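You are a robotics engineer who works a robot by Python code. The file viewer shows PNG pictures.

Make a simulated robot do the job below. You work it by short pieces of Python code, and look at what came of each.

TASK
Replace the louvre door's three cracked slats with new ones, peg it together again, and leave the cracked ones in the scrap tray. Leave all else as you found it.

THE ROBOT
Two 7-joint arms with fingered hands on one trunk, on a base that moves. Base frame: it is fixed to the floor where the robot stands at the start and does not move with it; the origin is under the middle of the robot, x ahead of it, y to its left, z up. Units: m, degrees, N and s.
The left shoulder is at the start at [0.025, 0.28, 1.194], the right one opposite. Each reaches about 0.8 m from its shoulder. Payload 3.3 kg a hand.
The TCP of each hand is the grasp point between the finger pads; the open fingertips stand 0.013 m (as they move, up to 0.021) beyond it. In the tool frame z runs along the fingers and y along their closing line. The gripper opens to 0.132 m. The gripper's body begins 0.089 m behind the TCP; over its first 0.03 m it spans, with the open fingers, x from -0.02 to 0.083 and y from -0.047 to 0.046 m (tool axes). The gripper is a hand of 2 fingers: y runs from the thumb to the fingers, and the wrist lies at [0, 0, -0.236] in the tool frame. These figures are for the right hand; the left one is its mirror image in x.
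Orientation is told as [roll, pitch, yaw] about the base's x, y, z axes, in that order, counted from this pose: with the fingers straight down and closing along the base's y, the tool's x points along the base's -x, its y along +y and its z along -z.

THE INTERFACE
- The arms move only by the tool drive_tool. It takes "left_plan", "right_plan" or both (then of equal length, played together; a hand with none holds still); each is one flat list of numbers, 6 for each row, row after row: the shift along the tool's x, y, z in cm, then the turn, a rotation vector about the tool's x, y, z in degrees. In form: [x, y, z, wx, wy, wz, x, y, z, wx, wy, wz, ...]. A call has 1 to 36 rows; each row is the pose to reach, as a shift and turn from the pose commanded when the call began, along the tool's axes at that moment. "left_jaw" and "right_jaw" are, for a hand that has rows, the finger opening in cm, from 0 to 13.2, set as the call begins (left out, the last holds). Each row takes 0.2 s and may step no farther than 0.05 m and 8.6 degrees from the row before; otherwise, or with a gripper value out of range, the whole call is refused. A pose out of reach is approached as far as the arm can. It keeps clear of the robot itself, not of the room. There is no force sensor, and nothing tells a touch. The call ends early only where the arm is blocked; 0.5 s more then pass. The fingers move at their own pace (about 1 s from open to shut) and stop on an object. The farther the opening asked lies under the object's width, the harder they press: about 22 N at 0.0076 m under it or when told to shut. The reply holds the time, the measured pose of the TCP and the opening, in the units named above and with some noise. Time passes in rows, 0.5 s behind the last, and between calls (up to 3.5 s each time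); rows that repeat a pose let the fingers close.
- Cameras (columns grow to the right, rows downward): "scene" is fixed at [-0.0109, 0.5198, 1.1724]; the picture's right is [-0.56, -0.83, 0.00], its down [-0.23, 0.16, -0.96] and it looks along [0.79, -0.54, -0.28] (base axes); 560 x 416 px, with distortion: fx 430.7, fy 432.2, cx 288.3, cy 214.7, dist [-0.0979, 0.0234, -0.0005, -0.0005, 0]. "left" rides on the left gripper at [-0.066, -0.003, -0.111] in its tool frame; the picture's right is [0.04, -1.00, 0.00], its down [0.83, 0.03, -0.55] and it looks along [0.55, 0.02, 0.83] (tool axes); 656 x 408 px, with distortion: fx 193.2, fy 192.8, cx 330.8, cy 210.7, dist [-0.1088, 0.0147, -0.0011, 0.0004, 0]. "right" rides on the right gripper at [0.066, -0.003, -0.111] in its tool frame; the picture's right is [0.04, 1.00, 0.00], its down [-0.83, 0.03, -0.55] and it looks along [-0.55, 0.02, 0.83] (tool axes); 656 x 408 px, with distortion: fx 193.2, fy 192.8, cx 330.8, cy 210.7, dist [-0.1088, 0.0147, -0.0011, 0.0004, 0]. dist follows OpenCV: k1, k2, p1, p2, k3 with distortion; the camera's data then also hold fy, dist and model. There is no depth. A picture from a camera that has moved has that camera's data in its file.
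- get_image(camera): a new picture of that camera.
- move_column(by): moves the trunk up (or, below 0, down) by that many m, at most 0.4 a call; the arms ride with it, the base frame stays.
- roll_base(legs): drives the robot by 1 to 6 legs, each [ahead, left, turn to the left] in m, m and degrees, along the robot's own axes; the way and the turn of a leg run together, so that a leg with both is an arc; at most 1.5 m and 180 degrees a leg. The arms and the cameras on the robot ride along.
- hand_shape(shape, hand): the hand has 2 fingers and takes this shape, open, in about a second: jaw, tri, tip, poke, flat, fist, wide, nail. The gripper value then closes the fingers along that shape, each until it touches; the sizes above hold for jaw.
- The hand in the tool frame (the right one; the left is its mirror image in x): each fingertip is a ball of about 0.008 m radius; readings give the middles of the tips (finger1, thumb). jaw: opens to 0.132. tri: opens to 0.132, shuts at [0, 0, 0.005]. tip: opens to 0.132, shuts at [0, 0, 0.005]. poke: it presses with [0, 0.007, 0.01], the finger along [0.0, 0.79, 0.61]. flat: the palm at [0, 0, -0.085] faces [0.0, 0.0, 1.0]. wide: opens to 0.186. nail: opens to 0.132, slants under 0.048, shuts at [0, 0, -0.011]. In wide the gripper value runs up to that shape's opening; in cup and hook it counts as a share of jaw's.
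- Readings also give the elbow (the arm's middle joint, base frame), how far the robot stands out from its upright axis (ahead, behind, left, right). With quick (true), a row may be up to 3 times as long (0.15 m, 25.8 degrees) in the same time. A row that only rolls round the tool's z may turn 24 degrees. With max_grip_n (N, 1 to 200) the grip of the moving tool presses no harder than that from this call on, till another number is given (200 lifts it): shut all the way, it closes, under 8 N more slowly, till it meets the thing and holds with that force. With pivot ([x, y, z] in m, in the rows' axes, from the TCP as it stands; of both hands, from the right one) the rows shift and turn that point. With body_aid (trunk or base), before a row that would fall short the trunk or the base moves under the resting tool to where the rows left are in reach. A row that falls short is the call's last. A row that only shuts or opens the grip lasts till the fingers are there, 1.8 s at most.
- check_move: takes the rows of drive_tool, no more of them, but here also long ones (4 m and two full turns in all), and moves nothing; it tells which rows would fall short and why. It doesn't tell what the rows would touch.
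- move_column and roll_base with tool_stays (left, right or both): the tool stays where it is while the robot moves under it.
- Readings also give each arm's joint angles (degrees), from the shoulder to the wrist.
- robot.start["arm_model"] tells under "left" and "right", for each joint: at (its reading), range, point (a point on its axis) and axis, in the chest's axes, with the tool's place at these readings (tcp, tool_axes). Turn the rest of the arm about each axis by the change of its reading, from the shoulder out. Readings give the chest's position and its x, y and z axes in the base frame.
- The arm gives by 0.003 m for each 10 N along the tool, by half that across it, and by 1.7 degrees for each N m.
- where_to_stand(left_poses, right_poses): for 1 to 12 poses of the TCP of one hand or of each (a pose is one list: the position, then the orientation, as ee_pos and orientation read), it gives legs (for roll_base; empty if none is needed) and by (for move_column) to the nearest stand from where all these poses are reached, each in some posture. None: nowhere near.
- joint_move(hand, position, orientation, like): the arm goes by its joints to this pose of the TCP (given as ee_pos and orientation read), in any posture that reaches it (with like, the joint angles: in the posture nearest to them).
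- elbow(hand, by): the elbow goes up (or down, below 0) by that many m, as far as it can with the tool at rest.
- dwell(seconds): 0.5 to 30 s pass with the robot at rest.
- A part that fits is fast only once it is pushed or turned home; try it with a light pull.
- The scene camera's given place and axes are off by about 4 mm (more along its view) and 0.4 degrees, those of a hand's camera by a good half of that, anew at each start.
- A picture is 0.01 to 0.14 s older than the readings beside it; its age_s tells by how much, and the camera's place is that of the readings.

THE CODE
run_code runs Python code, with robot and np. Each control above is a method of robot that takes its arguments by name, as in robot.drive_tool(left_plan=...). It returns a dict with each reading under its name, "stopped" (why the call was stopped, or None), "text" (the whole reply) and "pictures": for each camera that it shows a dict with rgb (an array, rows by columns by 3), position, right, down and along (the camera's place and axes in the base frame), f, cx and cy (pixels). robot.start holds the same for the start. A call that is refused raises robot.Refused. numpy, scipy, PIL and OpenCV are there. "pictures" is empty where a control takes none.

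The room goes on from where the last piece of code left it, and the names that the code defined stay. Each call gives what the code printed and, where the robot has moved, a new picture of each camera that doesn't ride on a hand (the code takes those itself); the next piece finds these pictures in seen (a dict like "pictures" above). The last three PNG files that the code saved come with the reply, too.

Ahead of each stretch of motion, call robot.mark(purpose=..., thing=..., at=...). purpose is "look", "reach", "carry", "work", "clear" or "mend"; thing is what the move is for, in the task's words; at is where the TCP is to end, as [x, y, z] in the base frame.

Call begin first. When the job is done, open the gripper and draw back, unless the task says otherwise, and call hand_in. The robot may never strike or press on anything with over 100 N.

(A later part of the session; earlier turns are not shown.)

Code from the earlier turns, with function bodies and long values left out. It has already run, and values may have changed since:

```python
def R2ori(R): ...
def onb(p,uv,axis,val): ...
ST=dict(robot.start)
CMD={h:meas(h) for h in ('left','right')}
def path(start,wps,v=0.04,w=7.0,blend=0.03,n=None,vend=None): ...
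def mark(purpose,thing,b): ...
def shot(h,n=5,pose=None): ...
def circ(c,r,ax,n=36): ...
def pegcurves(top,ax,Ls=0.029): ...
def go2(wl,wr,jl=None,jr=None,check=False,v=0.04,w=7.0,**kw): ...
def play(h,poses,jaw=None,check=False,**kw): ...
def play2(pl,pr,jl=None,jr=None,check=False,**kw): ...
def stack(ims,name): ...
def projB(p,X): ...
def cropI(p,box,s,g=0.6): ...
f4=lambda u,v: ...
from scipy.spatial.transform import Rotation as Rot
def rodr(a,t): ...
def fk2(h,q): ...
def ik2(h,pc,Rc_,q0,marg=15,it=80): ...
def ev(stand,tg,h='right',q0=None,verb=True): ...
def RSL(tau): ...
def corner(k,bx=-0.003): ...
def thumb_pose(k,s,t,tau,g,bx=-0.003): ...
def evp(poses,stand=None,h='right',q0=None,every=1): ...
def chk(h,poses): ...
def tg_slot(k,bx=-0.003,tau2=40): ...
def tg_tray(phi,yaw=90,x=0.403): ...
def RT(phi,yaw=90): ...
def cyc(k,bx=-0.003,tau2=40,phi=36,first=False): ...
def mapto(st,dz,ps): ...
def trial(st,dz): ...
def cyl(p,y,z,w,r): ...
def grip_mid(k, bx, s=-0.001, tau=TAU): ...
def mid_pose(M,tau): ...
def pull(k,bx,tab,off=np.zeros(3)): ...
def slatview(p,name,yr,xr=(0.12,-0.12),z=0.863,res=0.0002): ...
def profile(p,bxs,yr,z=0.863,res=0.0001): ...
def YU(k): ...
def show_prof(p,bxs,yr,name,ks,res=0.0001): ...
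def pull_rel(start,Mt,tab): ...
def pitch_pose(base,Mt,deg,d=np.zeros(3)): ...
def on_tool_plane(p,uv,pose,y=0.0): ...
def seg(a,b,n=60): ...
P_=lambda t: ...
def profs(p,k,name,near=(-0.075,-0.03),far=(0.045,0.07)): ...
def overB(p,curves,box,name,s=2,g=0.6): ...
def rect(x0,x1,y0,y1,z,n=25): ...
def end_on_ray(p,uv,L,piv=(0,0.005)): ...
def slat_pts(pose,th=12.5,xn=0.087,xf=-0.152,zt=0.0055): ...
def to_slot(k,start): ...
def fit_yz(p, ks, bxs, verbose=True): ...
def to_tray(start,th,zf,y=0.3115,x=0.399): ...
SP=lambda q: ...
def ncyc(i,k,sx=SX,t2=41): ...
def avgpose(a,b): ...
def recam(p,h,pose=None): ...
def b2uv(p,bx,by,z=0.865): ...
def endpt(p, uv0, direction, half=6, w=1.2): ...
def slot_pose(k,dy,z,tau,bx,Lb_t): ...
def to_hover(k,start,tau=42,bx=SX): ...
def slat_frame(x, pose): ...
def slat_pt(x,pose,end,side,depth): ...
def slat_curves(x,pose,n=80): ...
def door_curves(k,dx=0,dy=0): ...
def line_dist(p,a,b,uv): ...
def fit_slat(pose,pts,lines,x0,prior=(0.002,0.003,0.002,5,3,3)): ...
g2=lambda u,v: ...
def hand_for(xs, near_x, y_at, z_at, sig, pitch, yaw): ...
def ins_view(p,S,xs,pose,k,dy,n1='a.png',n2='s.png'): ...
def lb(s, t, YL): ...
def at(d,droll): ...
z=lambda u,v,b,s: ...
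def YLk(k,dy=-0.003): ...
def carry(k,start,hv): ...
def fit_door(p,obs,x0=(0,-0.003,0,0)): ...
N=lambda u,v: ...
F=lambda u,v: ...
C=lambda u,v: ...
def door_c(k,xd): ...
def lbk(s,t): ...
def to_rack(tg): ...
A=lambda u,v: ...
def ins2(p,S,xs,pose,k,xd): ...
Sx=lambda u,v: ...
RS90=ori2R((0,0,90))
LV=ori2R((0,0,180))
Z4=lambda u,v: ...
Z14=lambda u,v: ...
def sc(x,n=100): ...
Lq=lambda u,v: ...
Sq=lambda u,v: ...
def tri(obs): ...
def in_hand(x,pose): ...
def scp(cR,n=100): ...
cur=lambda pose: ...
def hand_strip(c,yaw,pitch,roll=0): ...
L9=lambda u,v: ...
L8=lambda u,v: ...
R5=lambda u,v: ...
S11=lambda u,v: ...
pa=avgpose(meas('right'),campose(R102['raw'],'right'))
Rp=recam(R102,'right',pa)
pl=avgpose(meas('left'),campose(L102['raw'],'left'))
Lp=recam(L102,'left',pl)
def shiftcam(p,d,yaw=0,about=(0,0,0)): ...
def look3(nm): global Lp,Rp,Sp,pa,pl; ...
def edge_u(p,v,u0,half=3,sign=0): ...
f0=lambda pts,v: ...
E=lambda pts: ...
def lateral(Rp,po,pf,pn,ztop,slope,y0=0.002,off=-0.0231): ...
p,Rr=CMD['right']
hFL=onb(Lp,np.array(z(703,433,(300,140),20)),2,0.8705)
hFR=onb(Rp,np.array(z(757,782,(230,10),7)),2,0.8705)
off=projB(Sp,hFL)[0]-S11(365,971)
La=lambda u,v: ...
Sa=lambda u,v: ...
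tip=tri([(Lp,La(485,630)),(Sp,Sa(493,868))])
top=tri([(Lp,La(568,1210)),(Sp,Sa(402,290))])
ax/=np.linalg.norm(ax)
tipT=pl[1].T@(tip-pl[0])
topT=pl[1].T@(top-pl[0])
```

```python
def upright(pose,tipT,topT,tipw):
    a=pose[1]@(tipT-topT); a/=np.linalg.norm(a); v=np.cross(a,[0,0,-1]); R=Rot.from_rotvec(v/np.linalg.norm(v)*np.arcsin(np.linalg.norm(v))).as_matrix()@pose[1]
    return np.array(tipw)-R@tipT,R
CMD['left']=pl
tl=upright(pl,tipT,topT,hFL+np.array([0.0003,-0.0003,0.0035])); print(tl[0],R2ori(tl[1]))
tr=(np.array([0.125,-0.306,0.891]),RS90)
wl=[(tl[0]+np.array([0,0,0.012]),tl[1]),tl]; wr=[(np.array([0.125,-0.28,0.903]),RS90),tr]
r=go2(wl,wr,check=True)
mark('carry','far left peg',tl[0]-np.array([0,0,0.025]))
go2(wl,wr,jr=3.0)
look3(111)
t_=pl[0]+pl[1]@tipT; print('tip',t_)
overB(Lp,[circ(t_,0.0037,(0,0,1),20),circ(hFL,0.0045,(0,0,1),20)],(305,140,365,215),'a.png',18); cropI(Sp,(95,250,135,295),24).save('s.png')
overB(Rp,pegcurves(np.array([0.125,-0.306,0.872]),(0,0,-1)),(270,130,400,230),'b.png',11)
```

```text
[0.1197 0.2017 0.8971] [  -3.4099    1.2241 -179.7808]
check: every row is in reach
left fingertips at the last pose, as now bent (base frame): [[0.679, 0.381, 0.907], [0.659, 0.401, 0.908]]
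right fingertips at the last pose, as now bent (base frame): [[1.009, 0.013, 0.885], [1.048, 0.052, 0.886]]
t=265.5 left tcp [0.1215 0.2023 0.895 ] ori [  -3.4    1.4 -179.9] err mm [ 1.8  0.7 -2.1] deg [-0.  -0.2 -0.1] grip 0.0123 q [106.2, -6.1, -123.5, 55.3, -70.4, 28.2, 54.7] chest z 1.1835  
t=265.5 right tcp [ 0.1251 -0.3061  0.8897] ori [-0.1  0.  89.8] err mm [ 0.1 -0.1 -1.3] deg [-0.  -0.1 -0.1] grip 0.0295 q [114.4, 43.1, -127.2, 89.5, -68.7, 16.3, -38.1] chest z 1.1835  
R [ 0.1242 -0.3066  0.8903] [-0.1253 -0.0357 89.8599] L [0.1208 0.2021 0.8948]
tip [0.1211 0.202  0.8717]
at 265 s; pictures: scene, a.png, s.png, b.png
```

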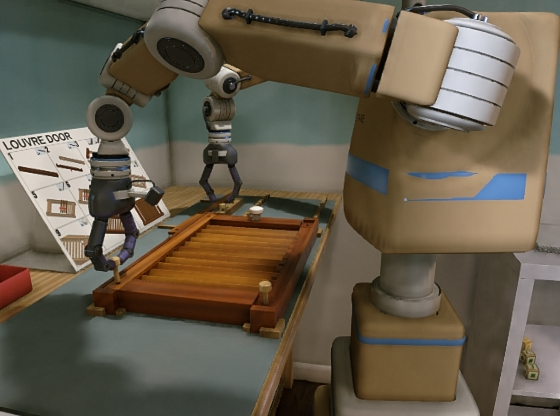

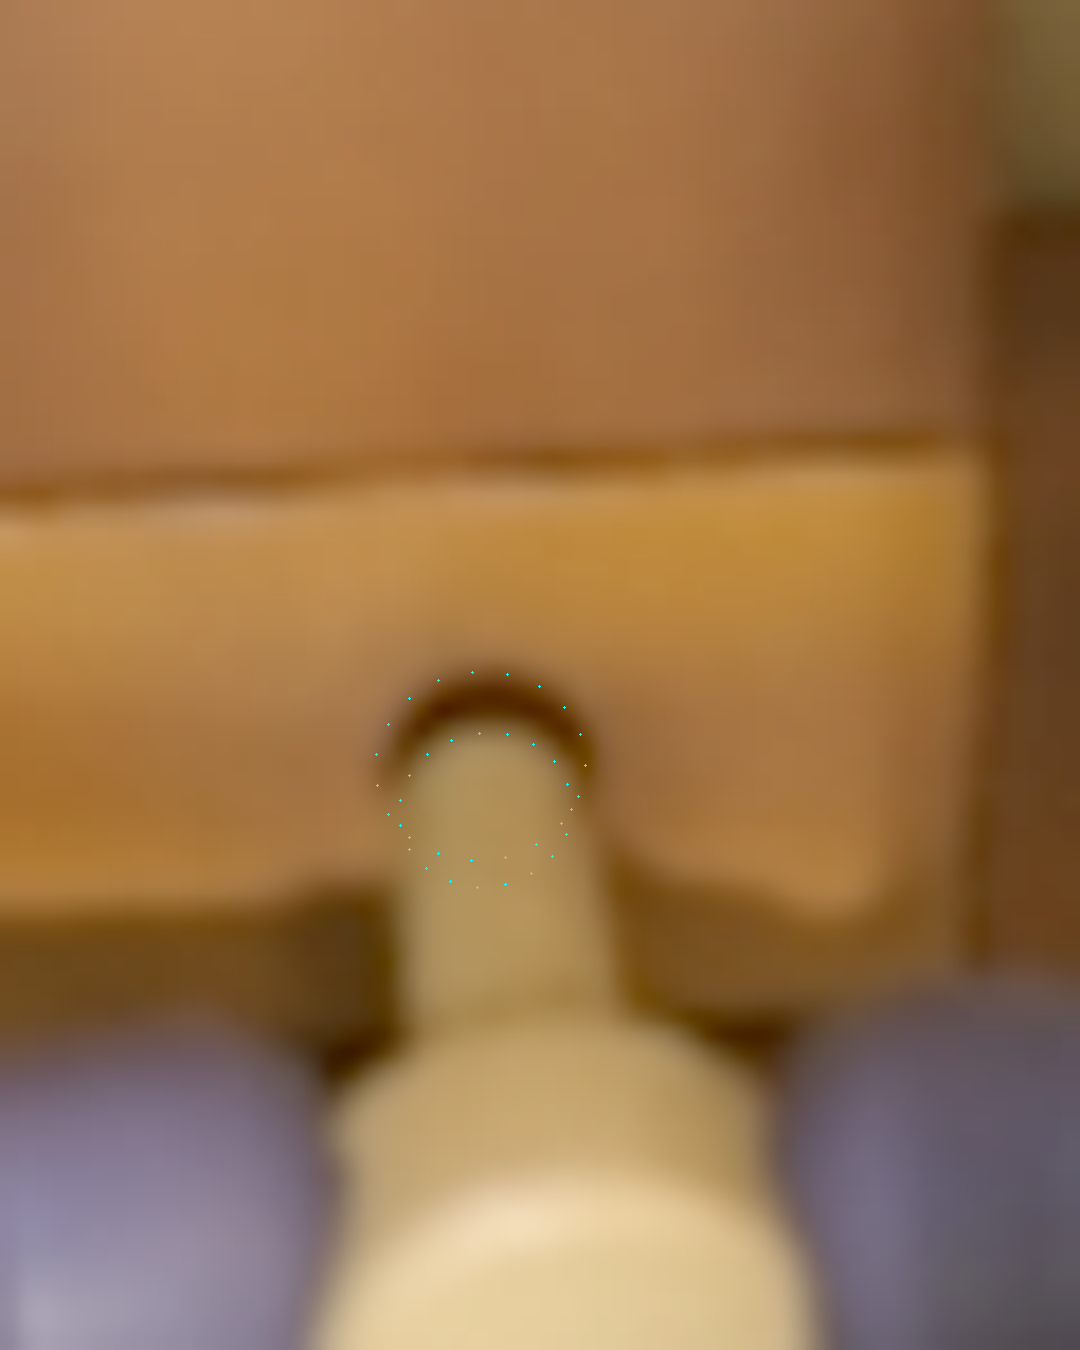

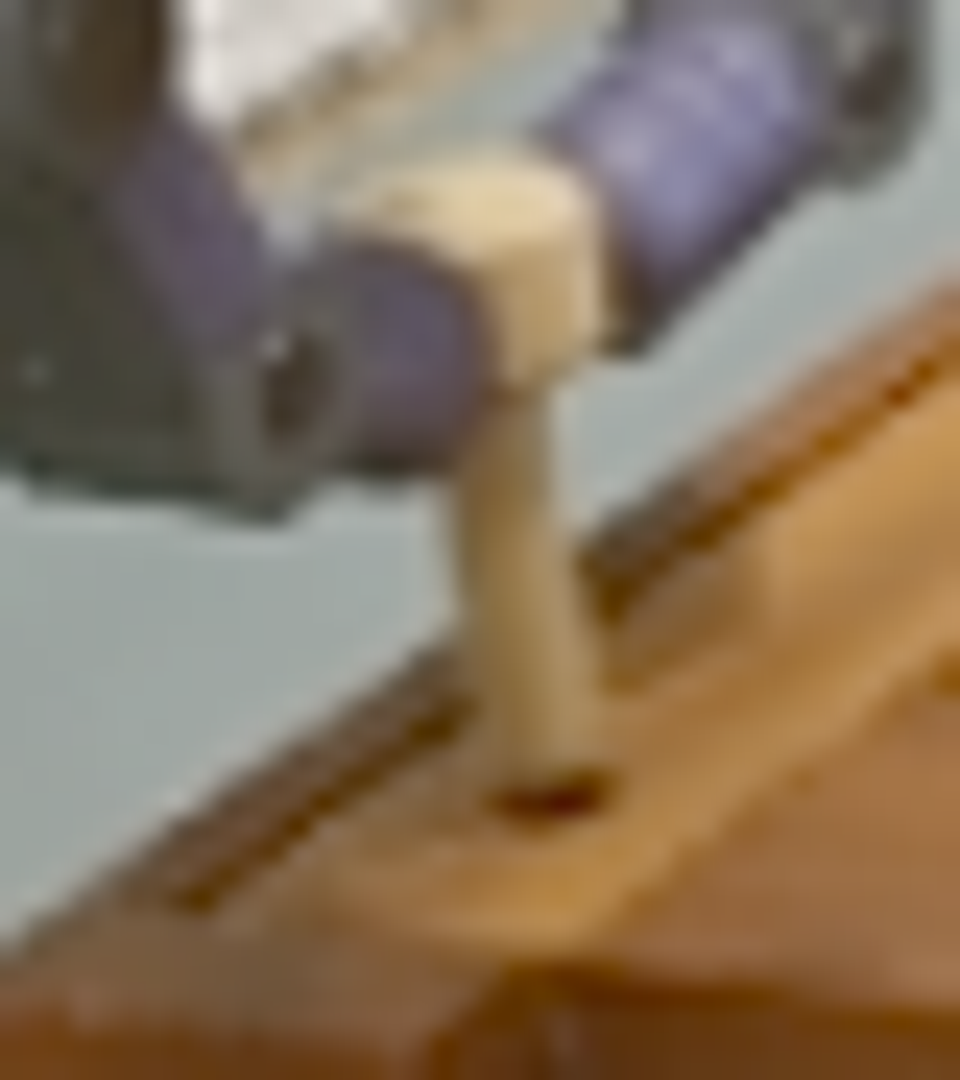

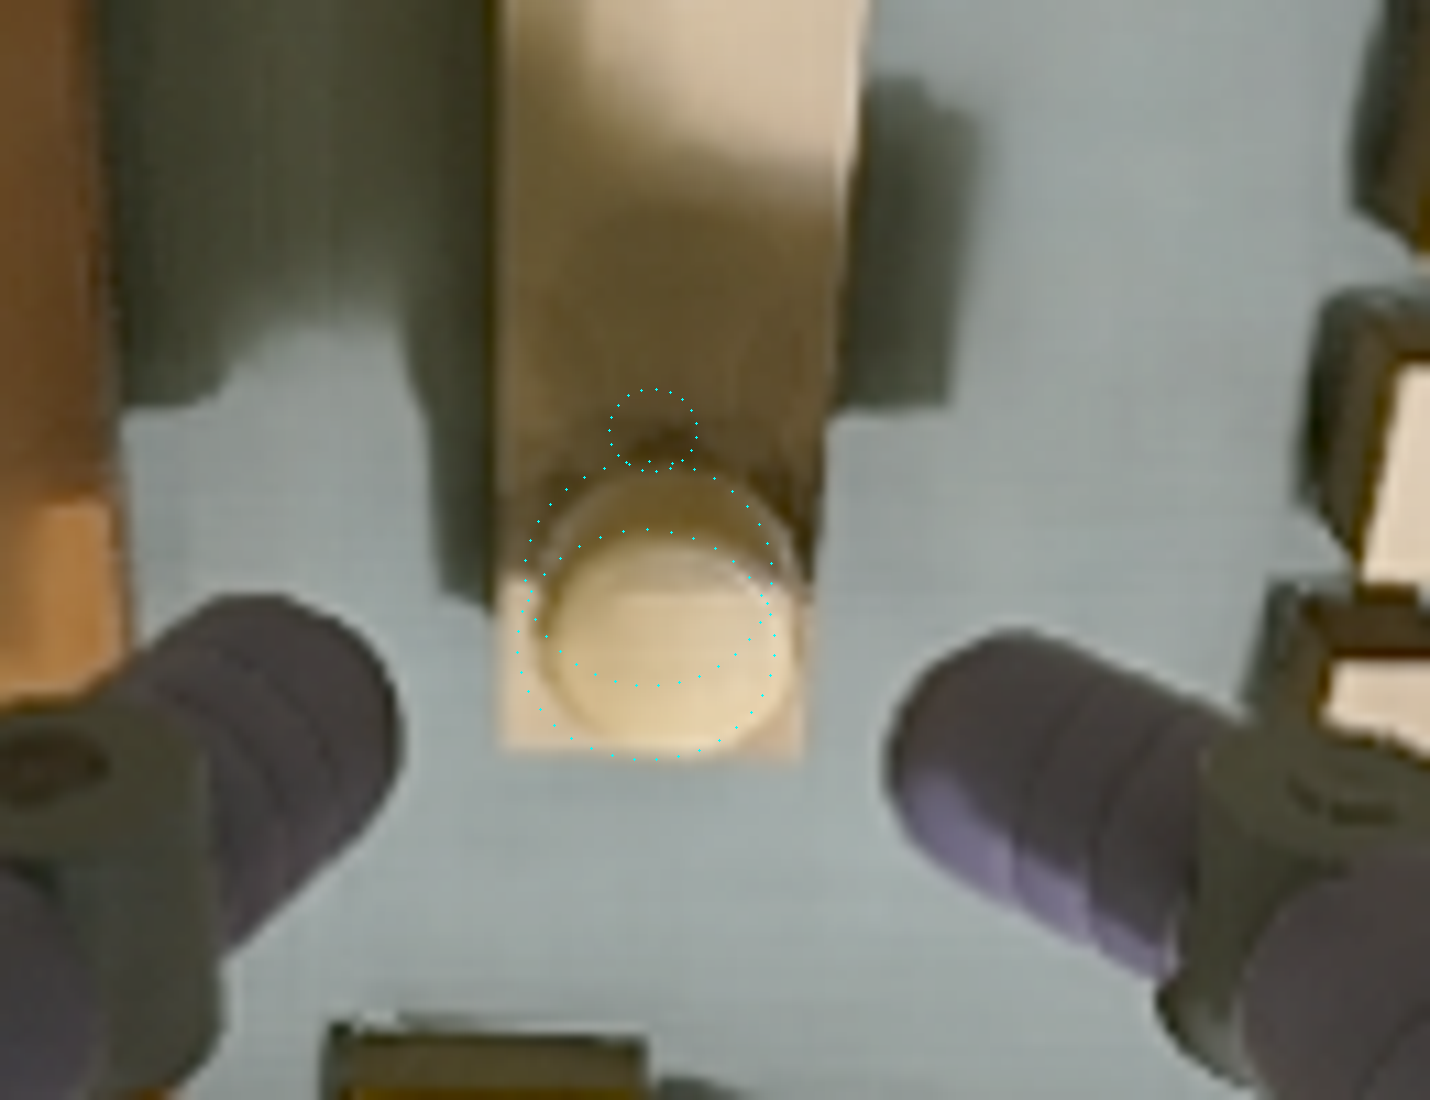

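```python
CMD['left']=(pl[0],CMD['left'][1]); CMD['right']=pa
p,Rl_=CMD['left']; ls=[(p+np.array([-0.0003,0,d]),Rl_) for d in (-0.002,-0.005,-0.009,-0.013)]
rs=path(CMD['right'],[(np.array([0.1236,-0.306,0.8715]),RS90)],n=4)
play2(ls,rs)
look3(112)
t_=pl[0]+pl[1]@tipT; print('tip',t_)
cropI(Lp,(305,150,365,225),18).save('a.png'); cropI(Sp,(95,250,135,295),24).save('s.png')
overB(Rp,pegcurves(np.array([0.1236,-0.306,0.872]),(0,0,-1)),(270,140,400,240),'b.png',11)
```

```text
t=266.6 left tcp [0.1211 0.2017 0.8827] ori [  -3.4    1.6 -179.9] err mm [ 0.6 -0.3  0.9] deg [-0.  -0.4 -0.1] grip 0.0127 q [104.7, -6.0, -123.6, 55.2, -69.5, 26.8, 55.0] chest z 1.1835  
t=266.6 right tcp [ 0.1251 -0.3056  0.8713] ori [-0.1  0.1 89.7] err mm [ 1.5  0.4 -0.2] deg [-0.1 -0.1 -0.2] grip 0.0295 q [111.6, 42.8, -127.2, 88.9, -66.7, 14.6, -37.9] chest z 1.1835  
R [ 0.1248 -0.3057  0.8713] [-0.1515  0.0493 89.7891] L [0.1205 0.2019 0.8822]
tip [0.1209 0.2019 0.8591]
at 267 s; pictures: scene, a.png, s.png, b.png
```

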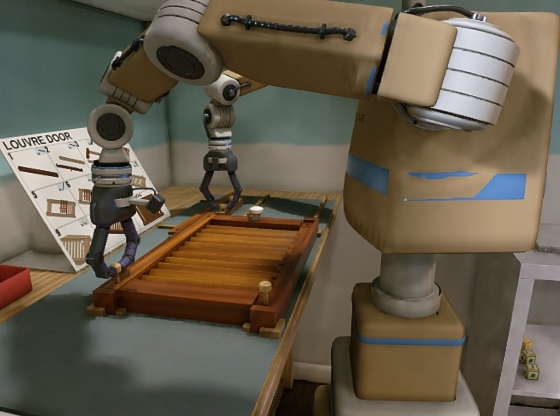

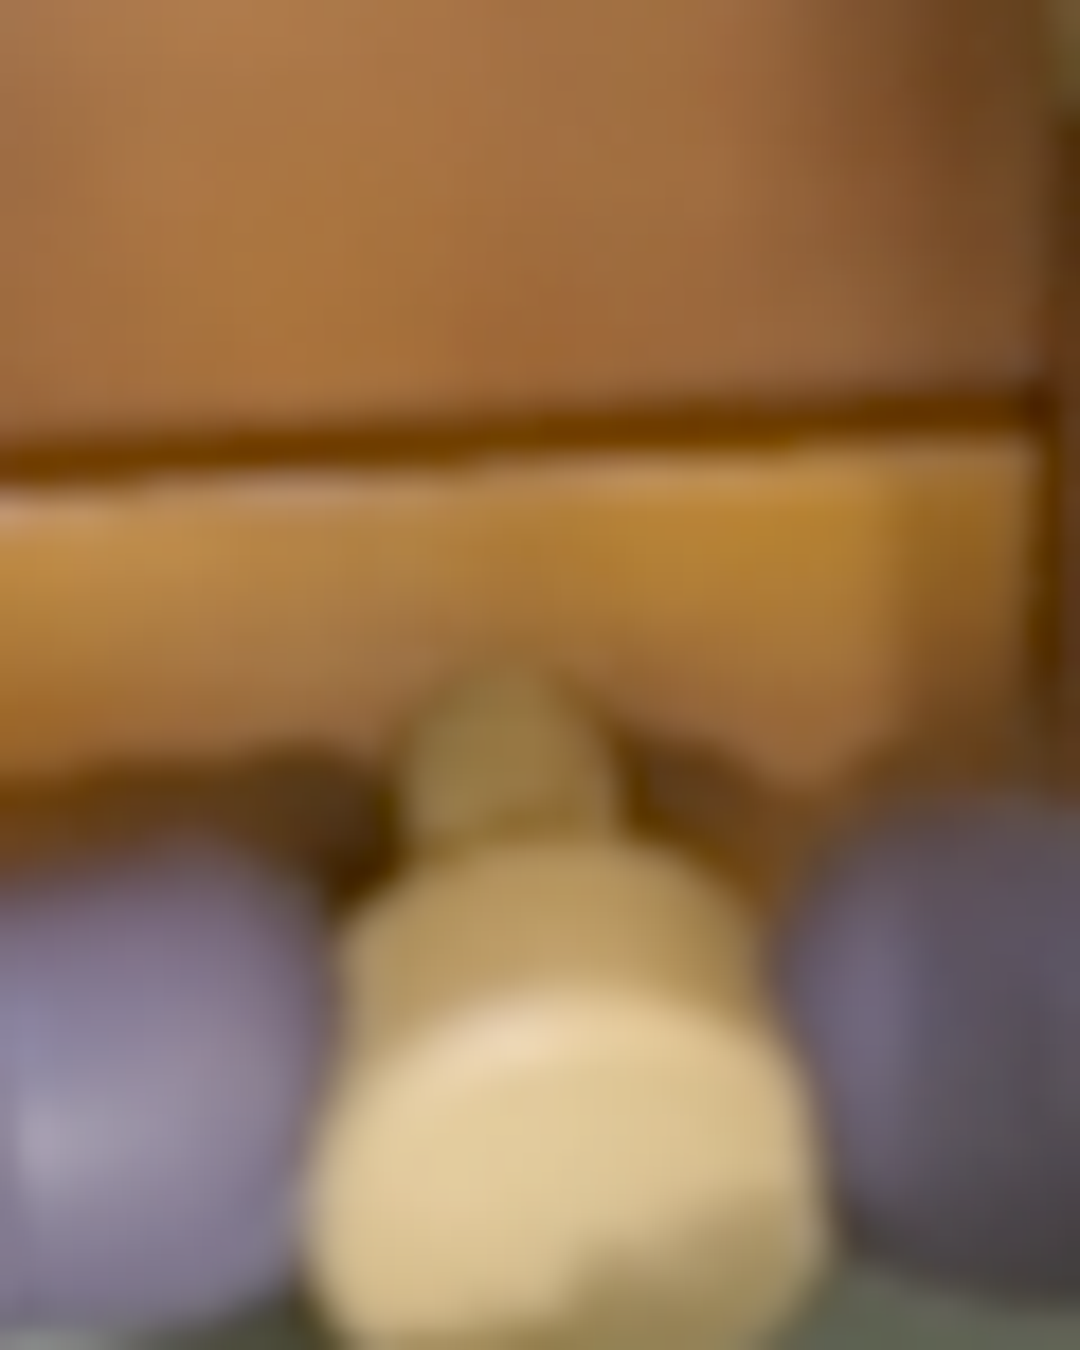

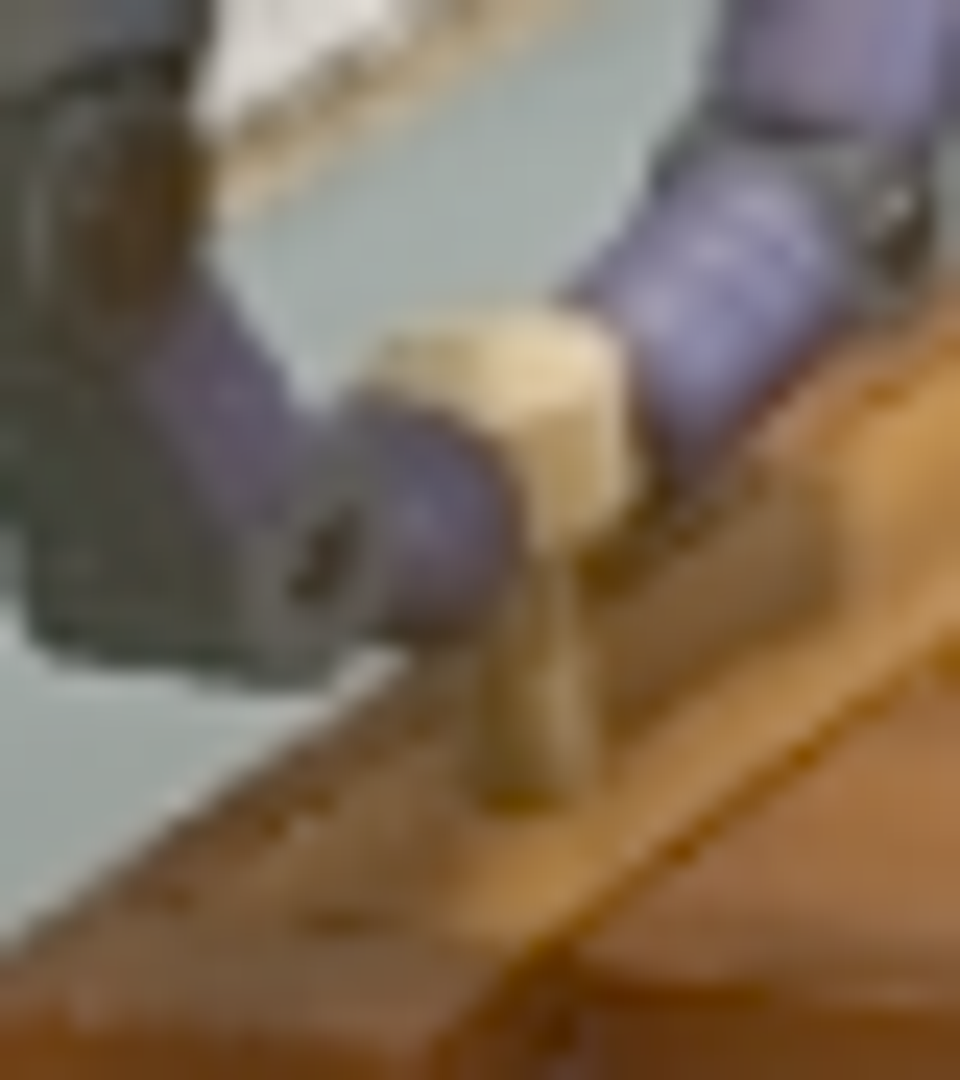

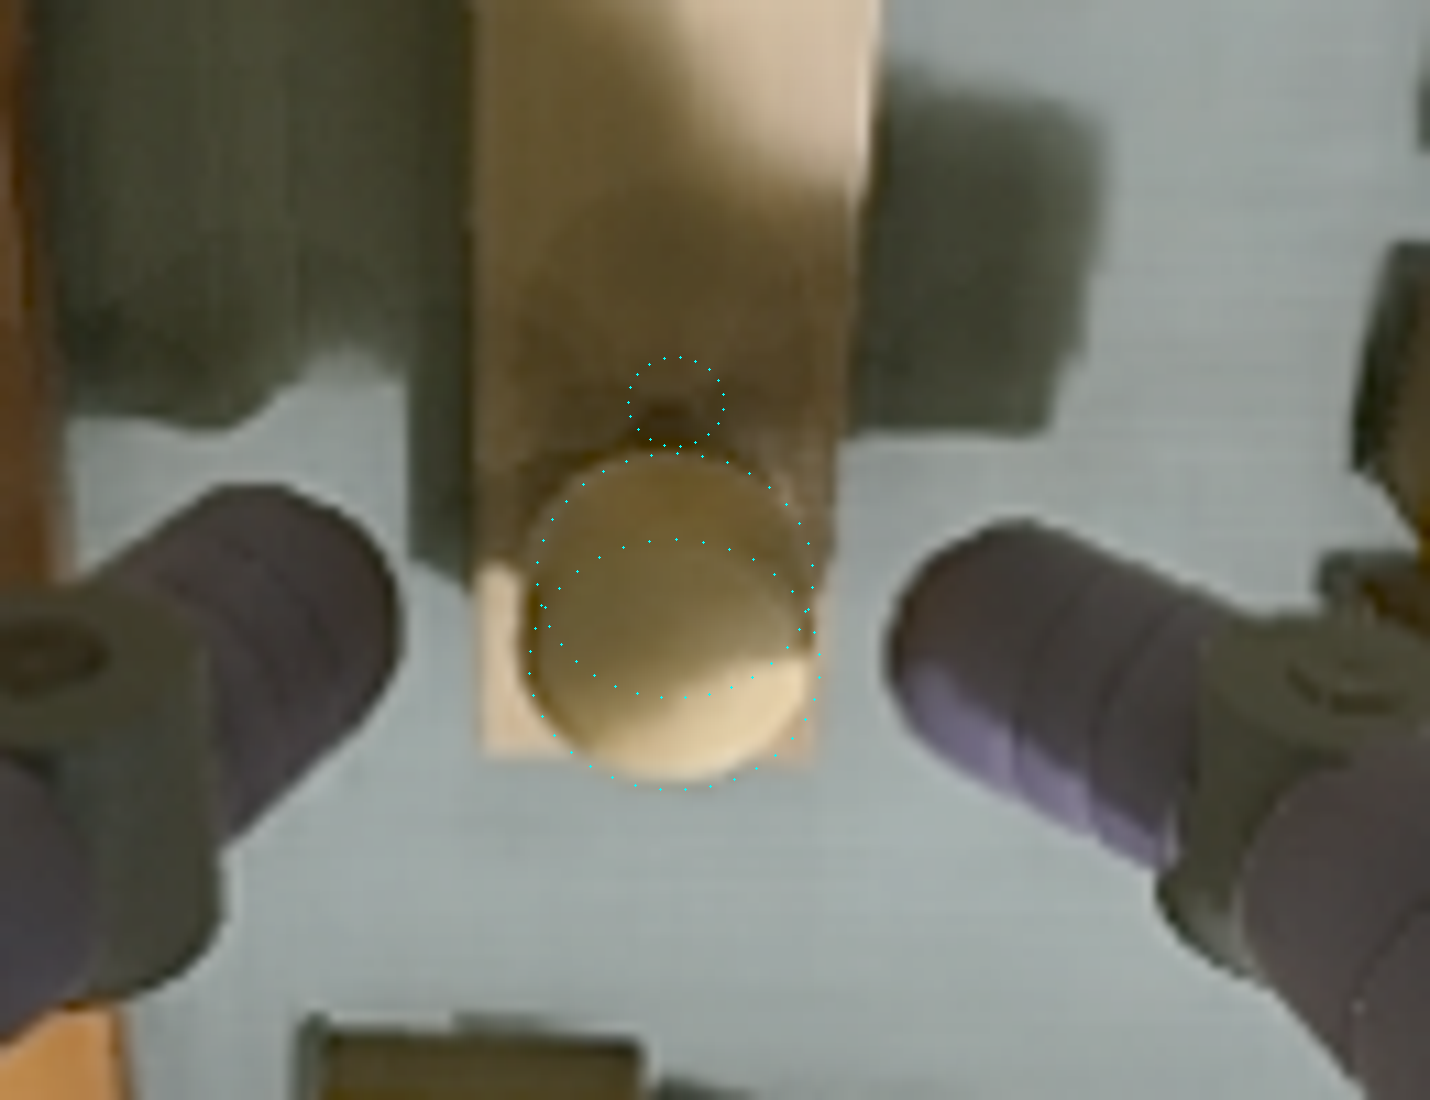

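```python
p,Rl_=CMD['left']; ls=[(p+np.array([-0.0006,0,d]),Rl_) for d in (-0.003,-0.007,-0.011,-0.0145)]
pr,Rr=CMD['right']; rs=[(pr+np.array([-0.0014,0,0]),Rr)]*4
mark('work','far left peg',ls[-1][0])
play2(ls,rs,max_grip_n=22)
look3(113)
cropI(Lp,(285,160,385,235),14).save('a.png'); cropI(Sp,(95,250,135,295),24).save('s.png')
overB(Rp,pegcurves(np.array([0.1236,-0.306,0.872]),(0,0,-1)),(270,140,400,240),'b.png',11)
```

```text
t=267.7 left tcp [0.1203 0.2021 0.8733] ori [  -3.5    1.8 -179.9] err mm [0.4 0.1 6. ] deg [ 0.1 -0.6 -0.1] grip 0.0141 q [103.2, -6.0, -123.7, 54.9, -68.7, 25.6, 55.3] chest z 1.1849  
t=267.7 right tcp [ 0.1241 -0.3054  0.8715] ori [ 0.   0.  90.2] err mm [ 1.9  0.6 -0. ] deg [0.  0.  0.3] grip 0.0295 q [111.6, 42.7, -127.2, 88.9, -66.8, 14.9, -38.2] chest z 1.1849  
R [ 0.1228 -0.3054  0.8718] [ 0.0438 -0.0865 90.2576] L [0.1193 0.2015 0.8732]
at 268 s; pictures: scene, a.png, s.png, b.png
```

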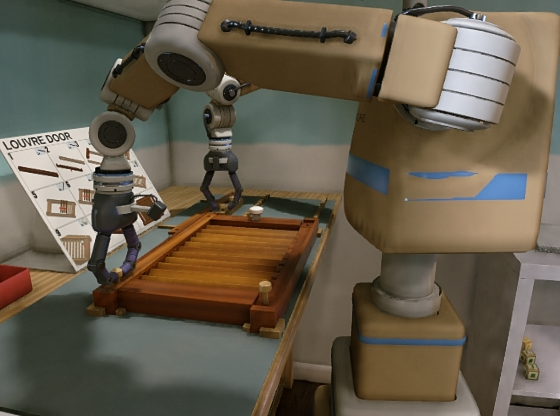

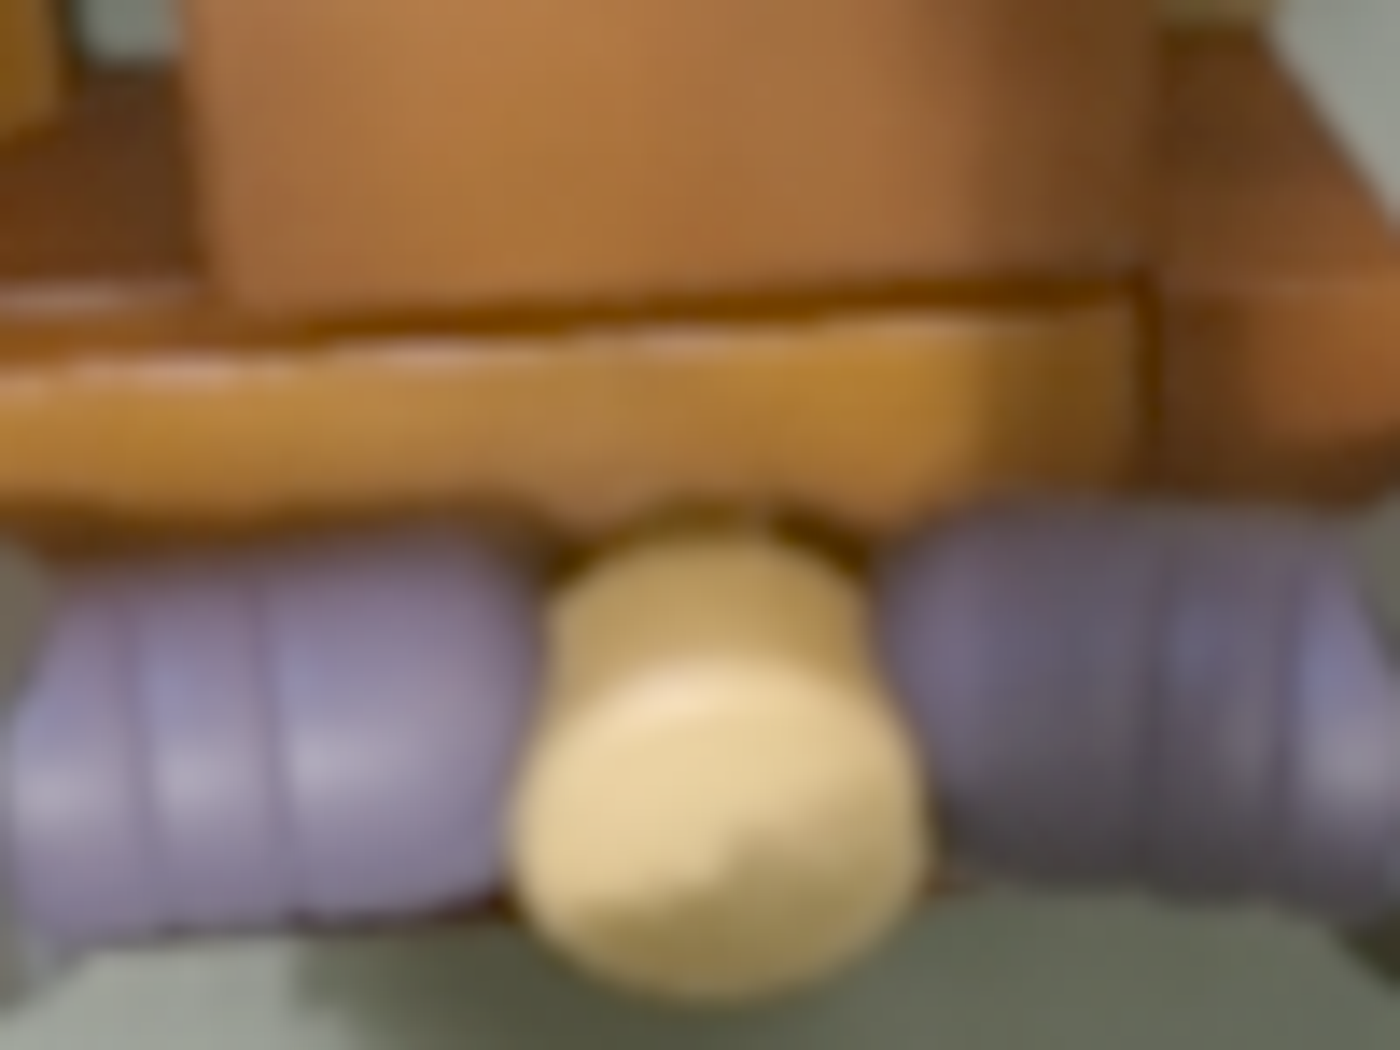

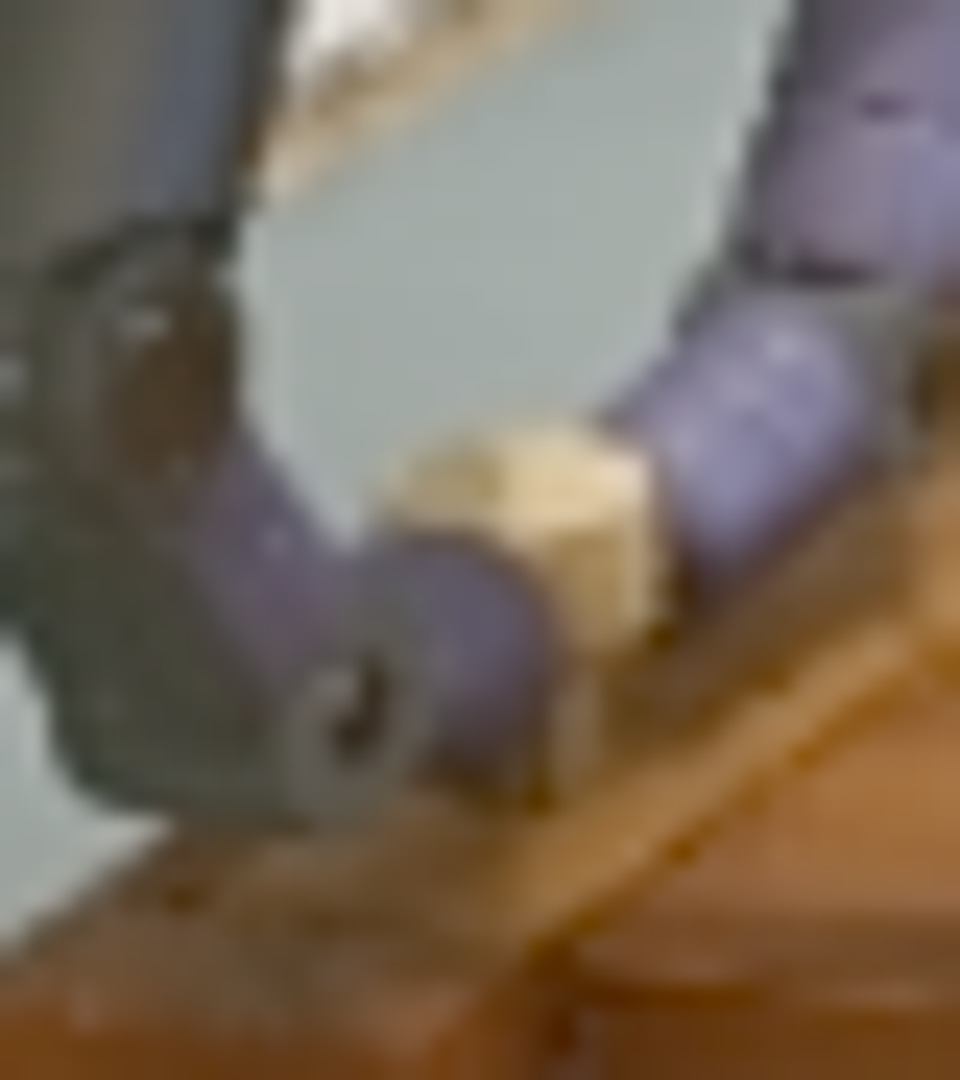

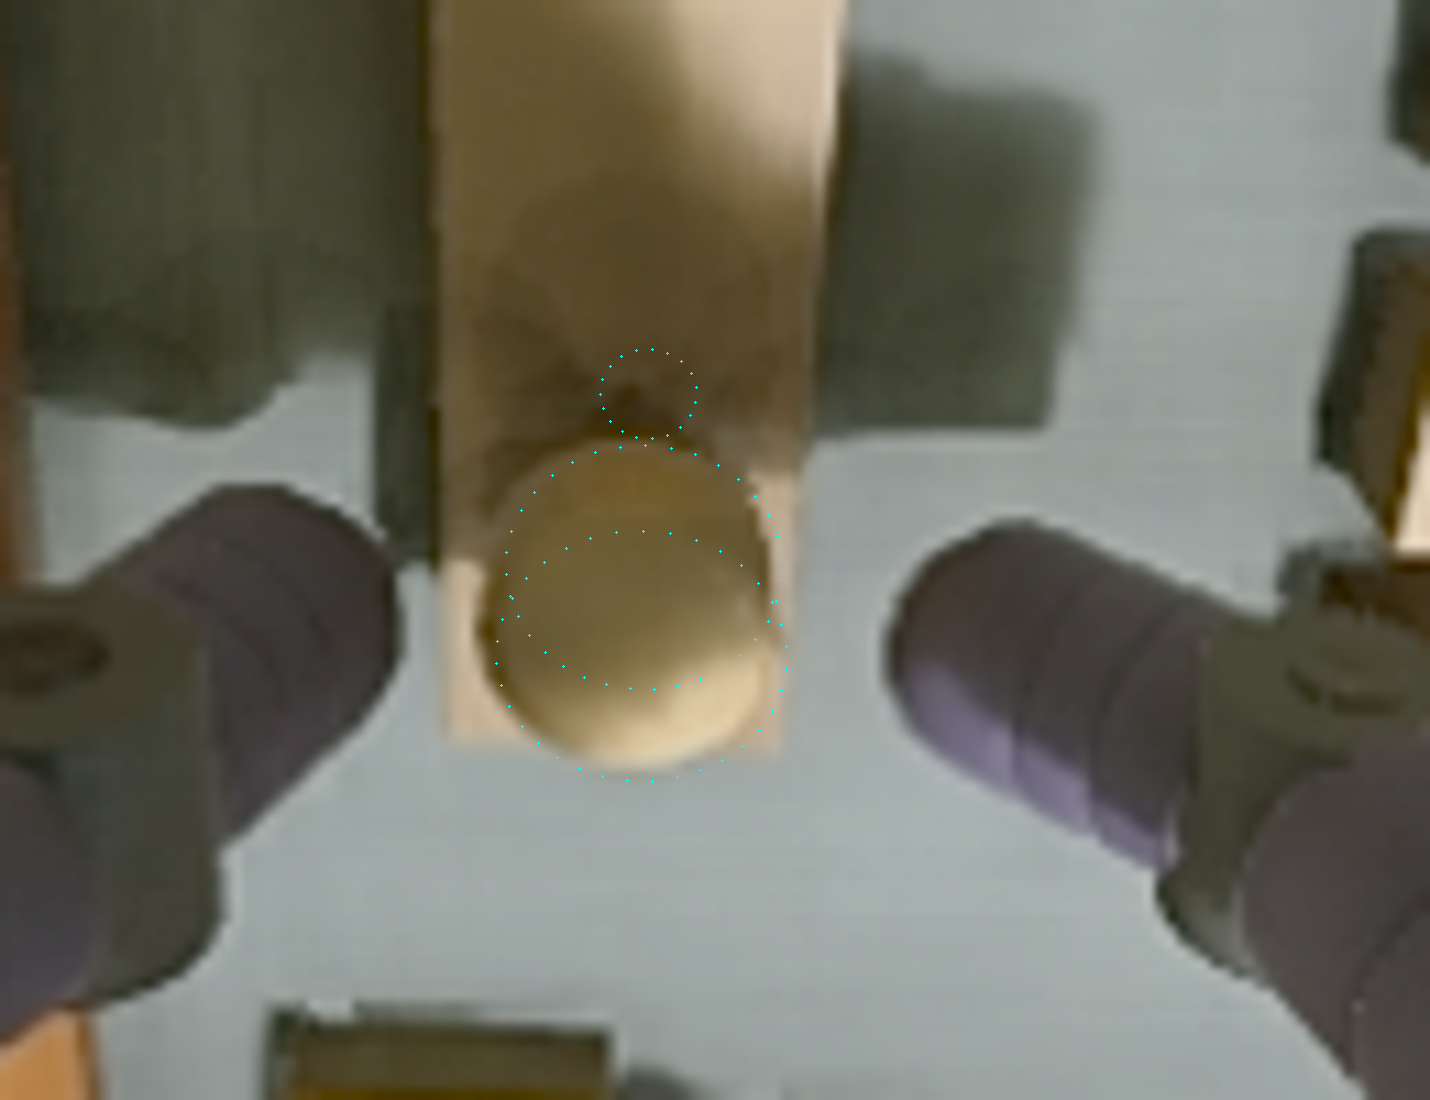

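```python
p,Rl_=CMD['left']; pr,Rr=CMD['right']
play2([(p+np.array([0,0,d]),Rl_) for d in (0.003,0.006,0.006)],[(pr,Rr)]*3,jr=0,max_grip_n=15)
print(ST['right_grip_width'])
R_=shot('right',3); cropI(R_,(270,140,400,240),11).save('b.png')
```

```text
t=268.8 left tcp [0.12   0.2018 0.8748] ori [  -3.5    1.6 -179.8] err mm [ 0.1 -0.2  1.5] deg [ 0.1 -0.4 -0.1] grip 0.0129 q [103.6, -5.7, -123.4, 55.5, -69.0, 25.6, 55.3] chest z 1.1846  
t=268.8 right tcp [ 0.1251 -0.3048  0.8723] ori [ 0.   0.  90.2] err mm [2.9 1.2 0.8] deg [0.  0.  0.3] grip 0.0126 q [111.7, 42.8, -127.2, 89.1, -66.9, 14.8, -38.1] chest z 1.1846  
0.0126
at 269 s; pictures: scene, b.png
```

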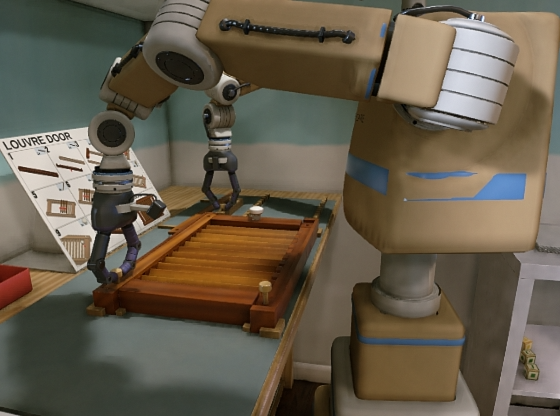

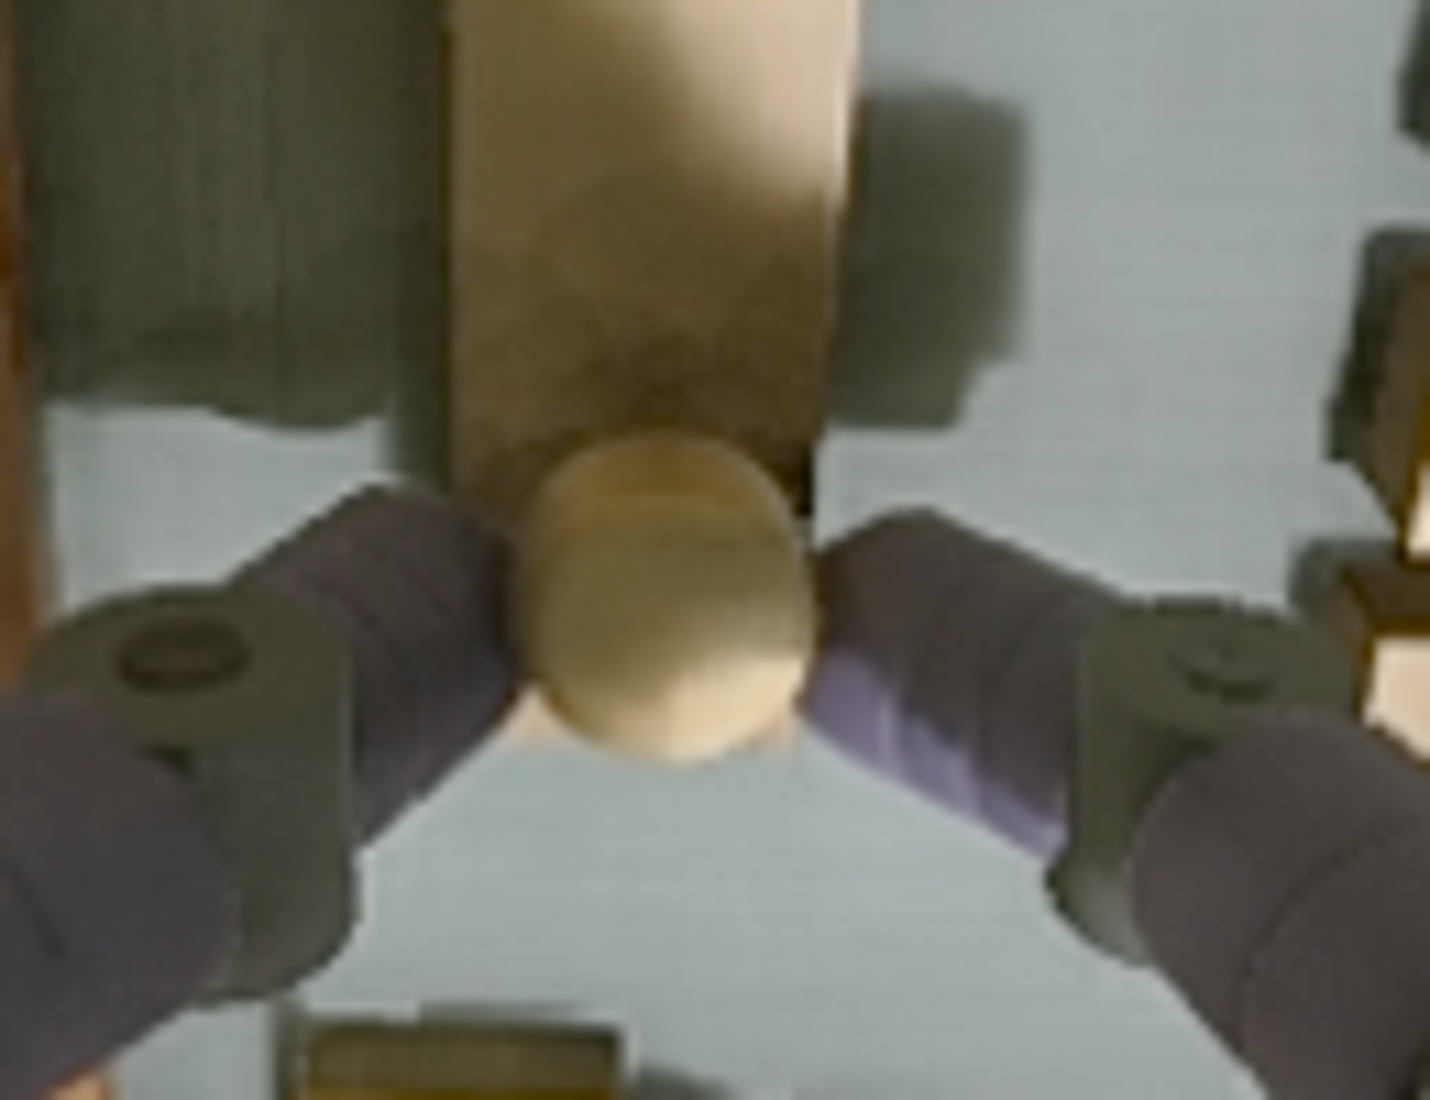

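```python
p,Rl_=CMD['left']; pr,Rr=CMD['right']; pr=pr+np.array([0.0018,0.0006,0])
rs=[(pr+np.array([0,0,d]),Rr) for d in (0.004,0.013,0.027)]
rs+=path(rs[-1],[(pr+np.array([0,0.003,0.052]),Rr),(np.array([0.1218,-0.215,0.926]),RS90),(np.array([0.1218,-0.1976,0.9195]),RS90)],v=0.03,blend=0.012)
ls=[(p,Rl_),(p+np.array([0,0,0.002]),Rl_)]; ls+=path(ls[-1],[(np.array([0.1198,0.2016,0.918]),LV)],n=len(rs)-2)
mark('carry','far right peg',rs[-1][0])
play2(ls,rs,jl=3.0)
look3(114)
cropI(Lp,(285,130,385,225),12).save('a.png'); stack([cropI(Sp,(95,250,135,295),20),cropI(Sp,(185,185,235,230),20)],'s.png')
overB(Rp,[circ(hFR,0.0045,(0,0,1),20)],(295,140,375,230),'b.png',14)
```

```text
t=271.1 left tcp [0.1197 0.2031 0.9209] ori [  -0.2    0.  -179.7] err mm [-0.1  1.5  2.9] deg [0.2 0.  0.2] grip 0.0289 q [108.4, -4.6, -122.0, 54.0, -72.2, 32.5, 51.5] chest z 1.1849  
t=271.1 right tcp [ 0.1234 -0.196   0.9191] ori [ 0.1  0.1 90.2] err mm [ 1.6  1.6 -0.4] deg [-0.1  0.1  0.2] grip 0.0133 q [113.3, 29.0, -118.0, 89.3, -73.0, 18.9, -24.1] chest z 1.1849  
R [ 0.1233 -0.1962  0.9188] [ 0.1089  0.0737 90.3043] L [0.1195 0.2019 0.92  ]
at 271 s; pictures: scene, a.png, s.png, b.png
```

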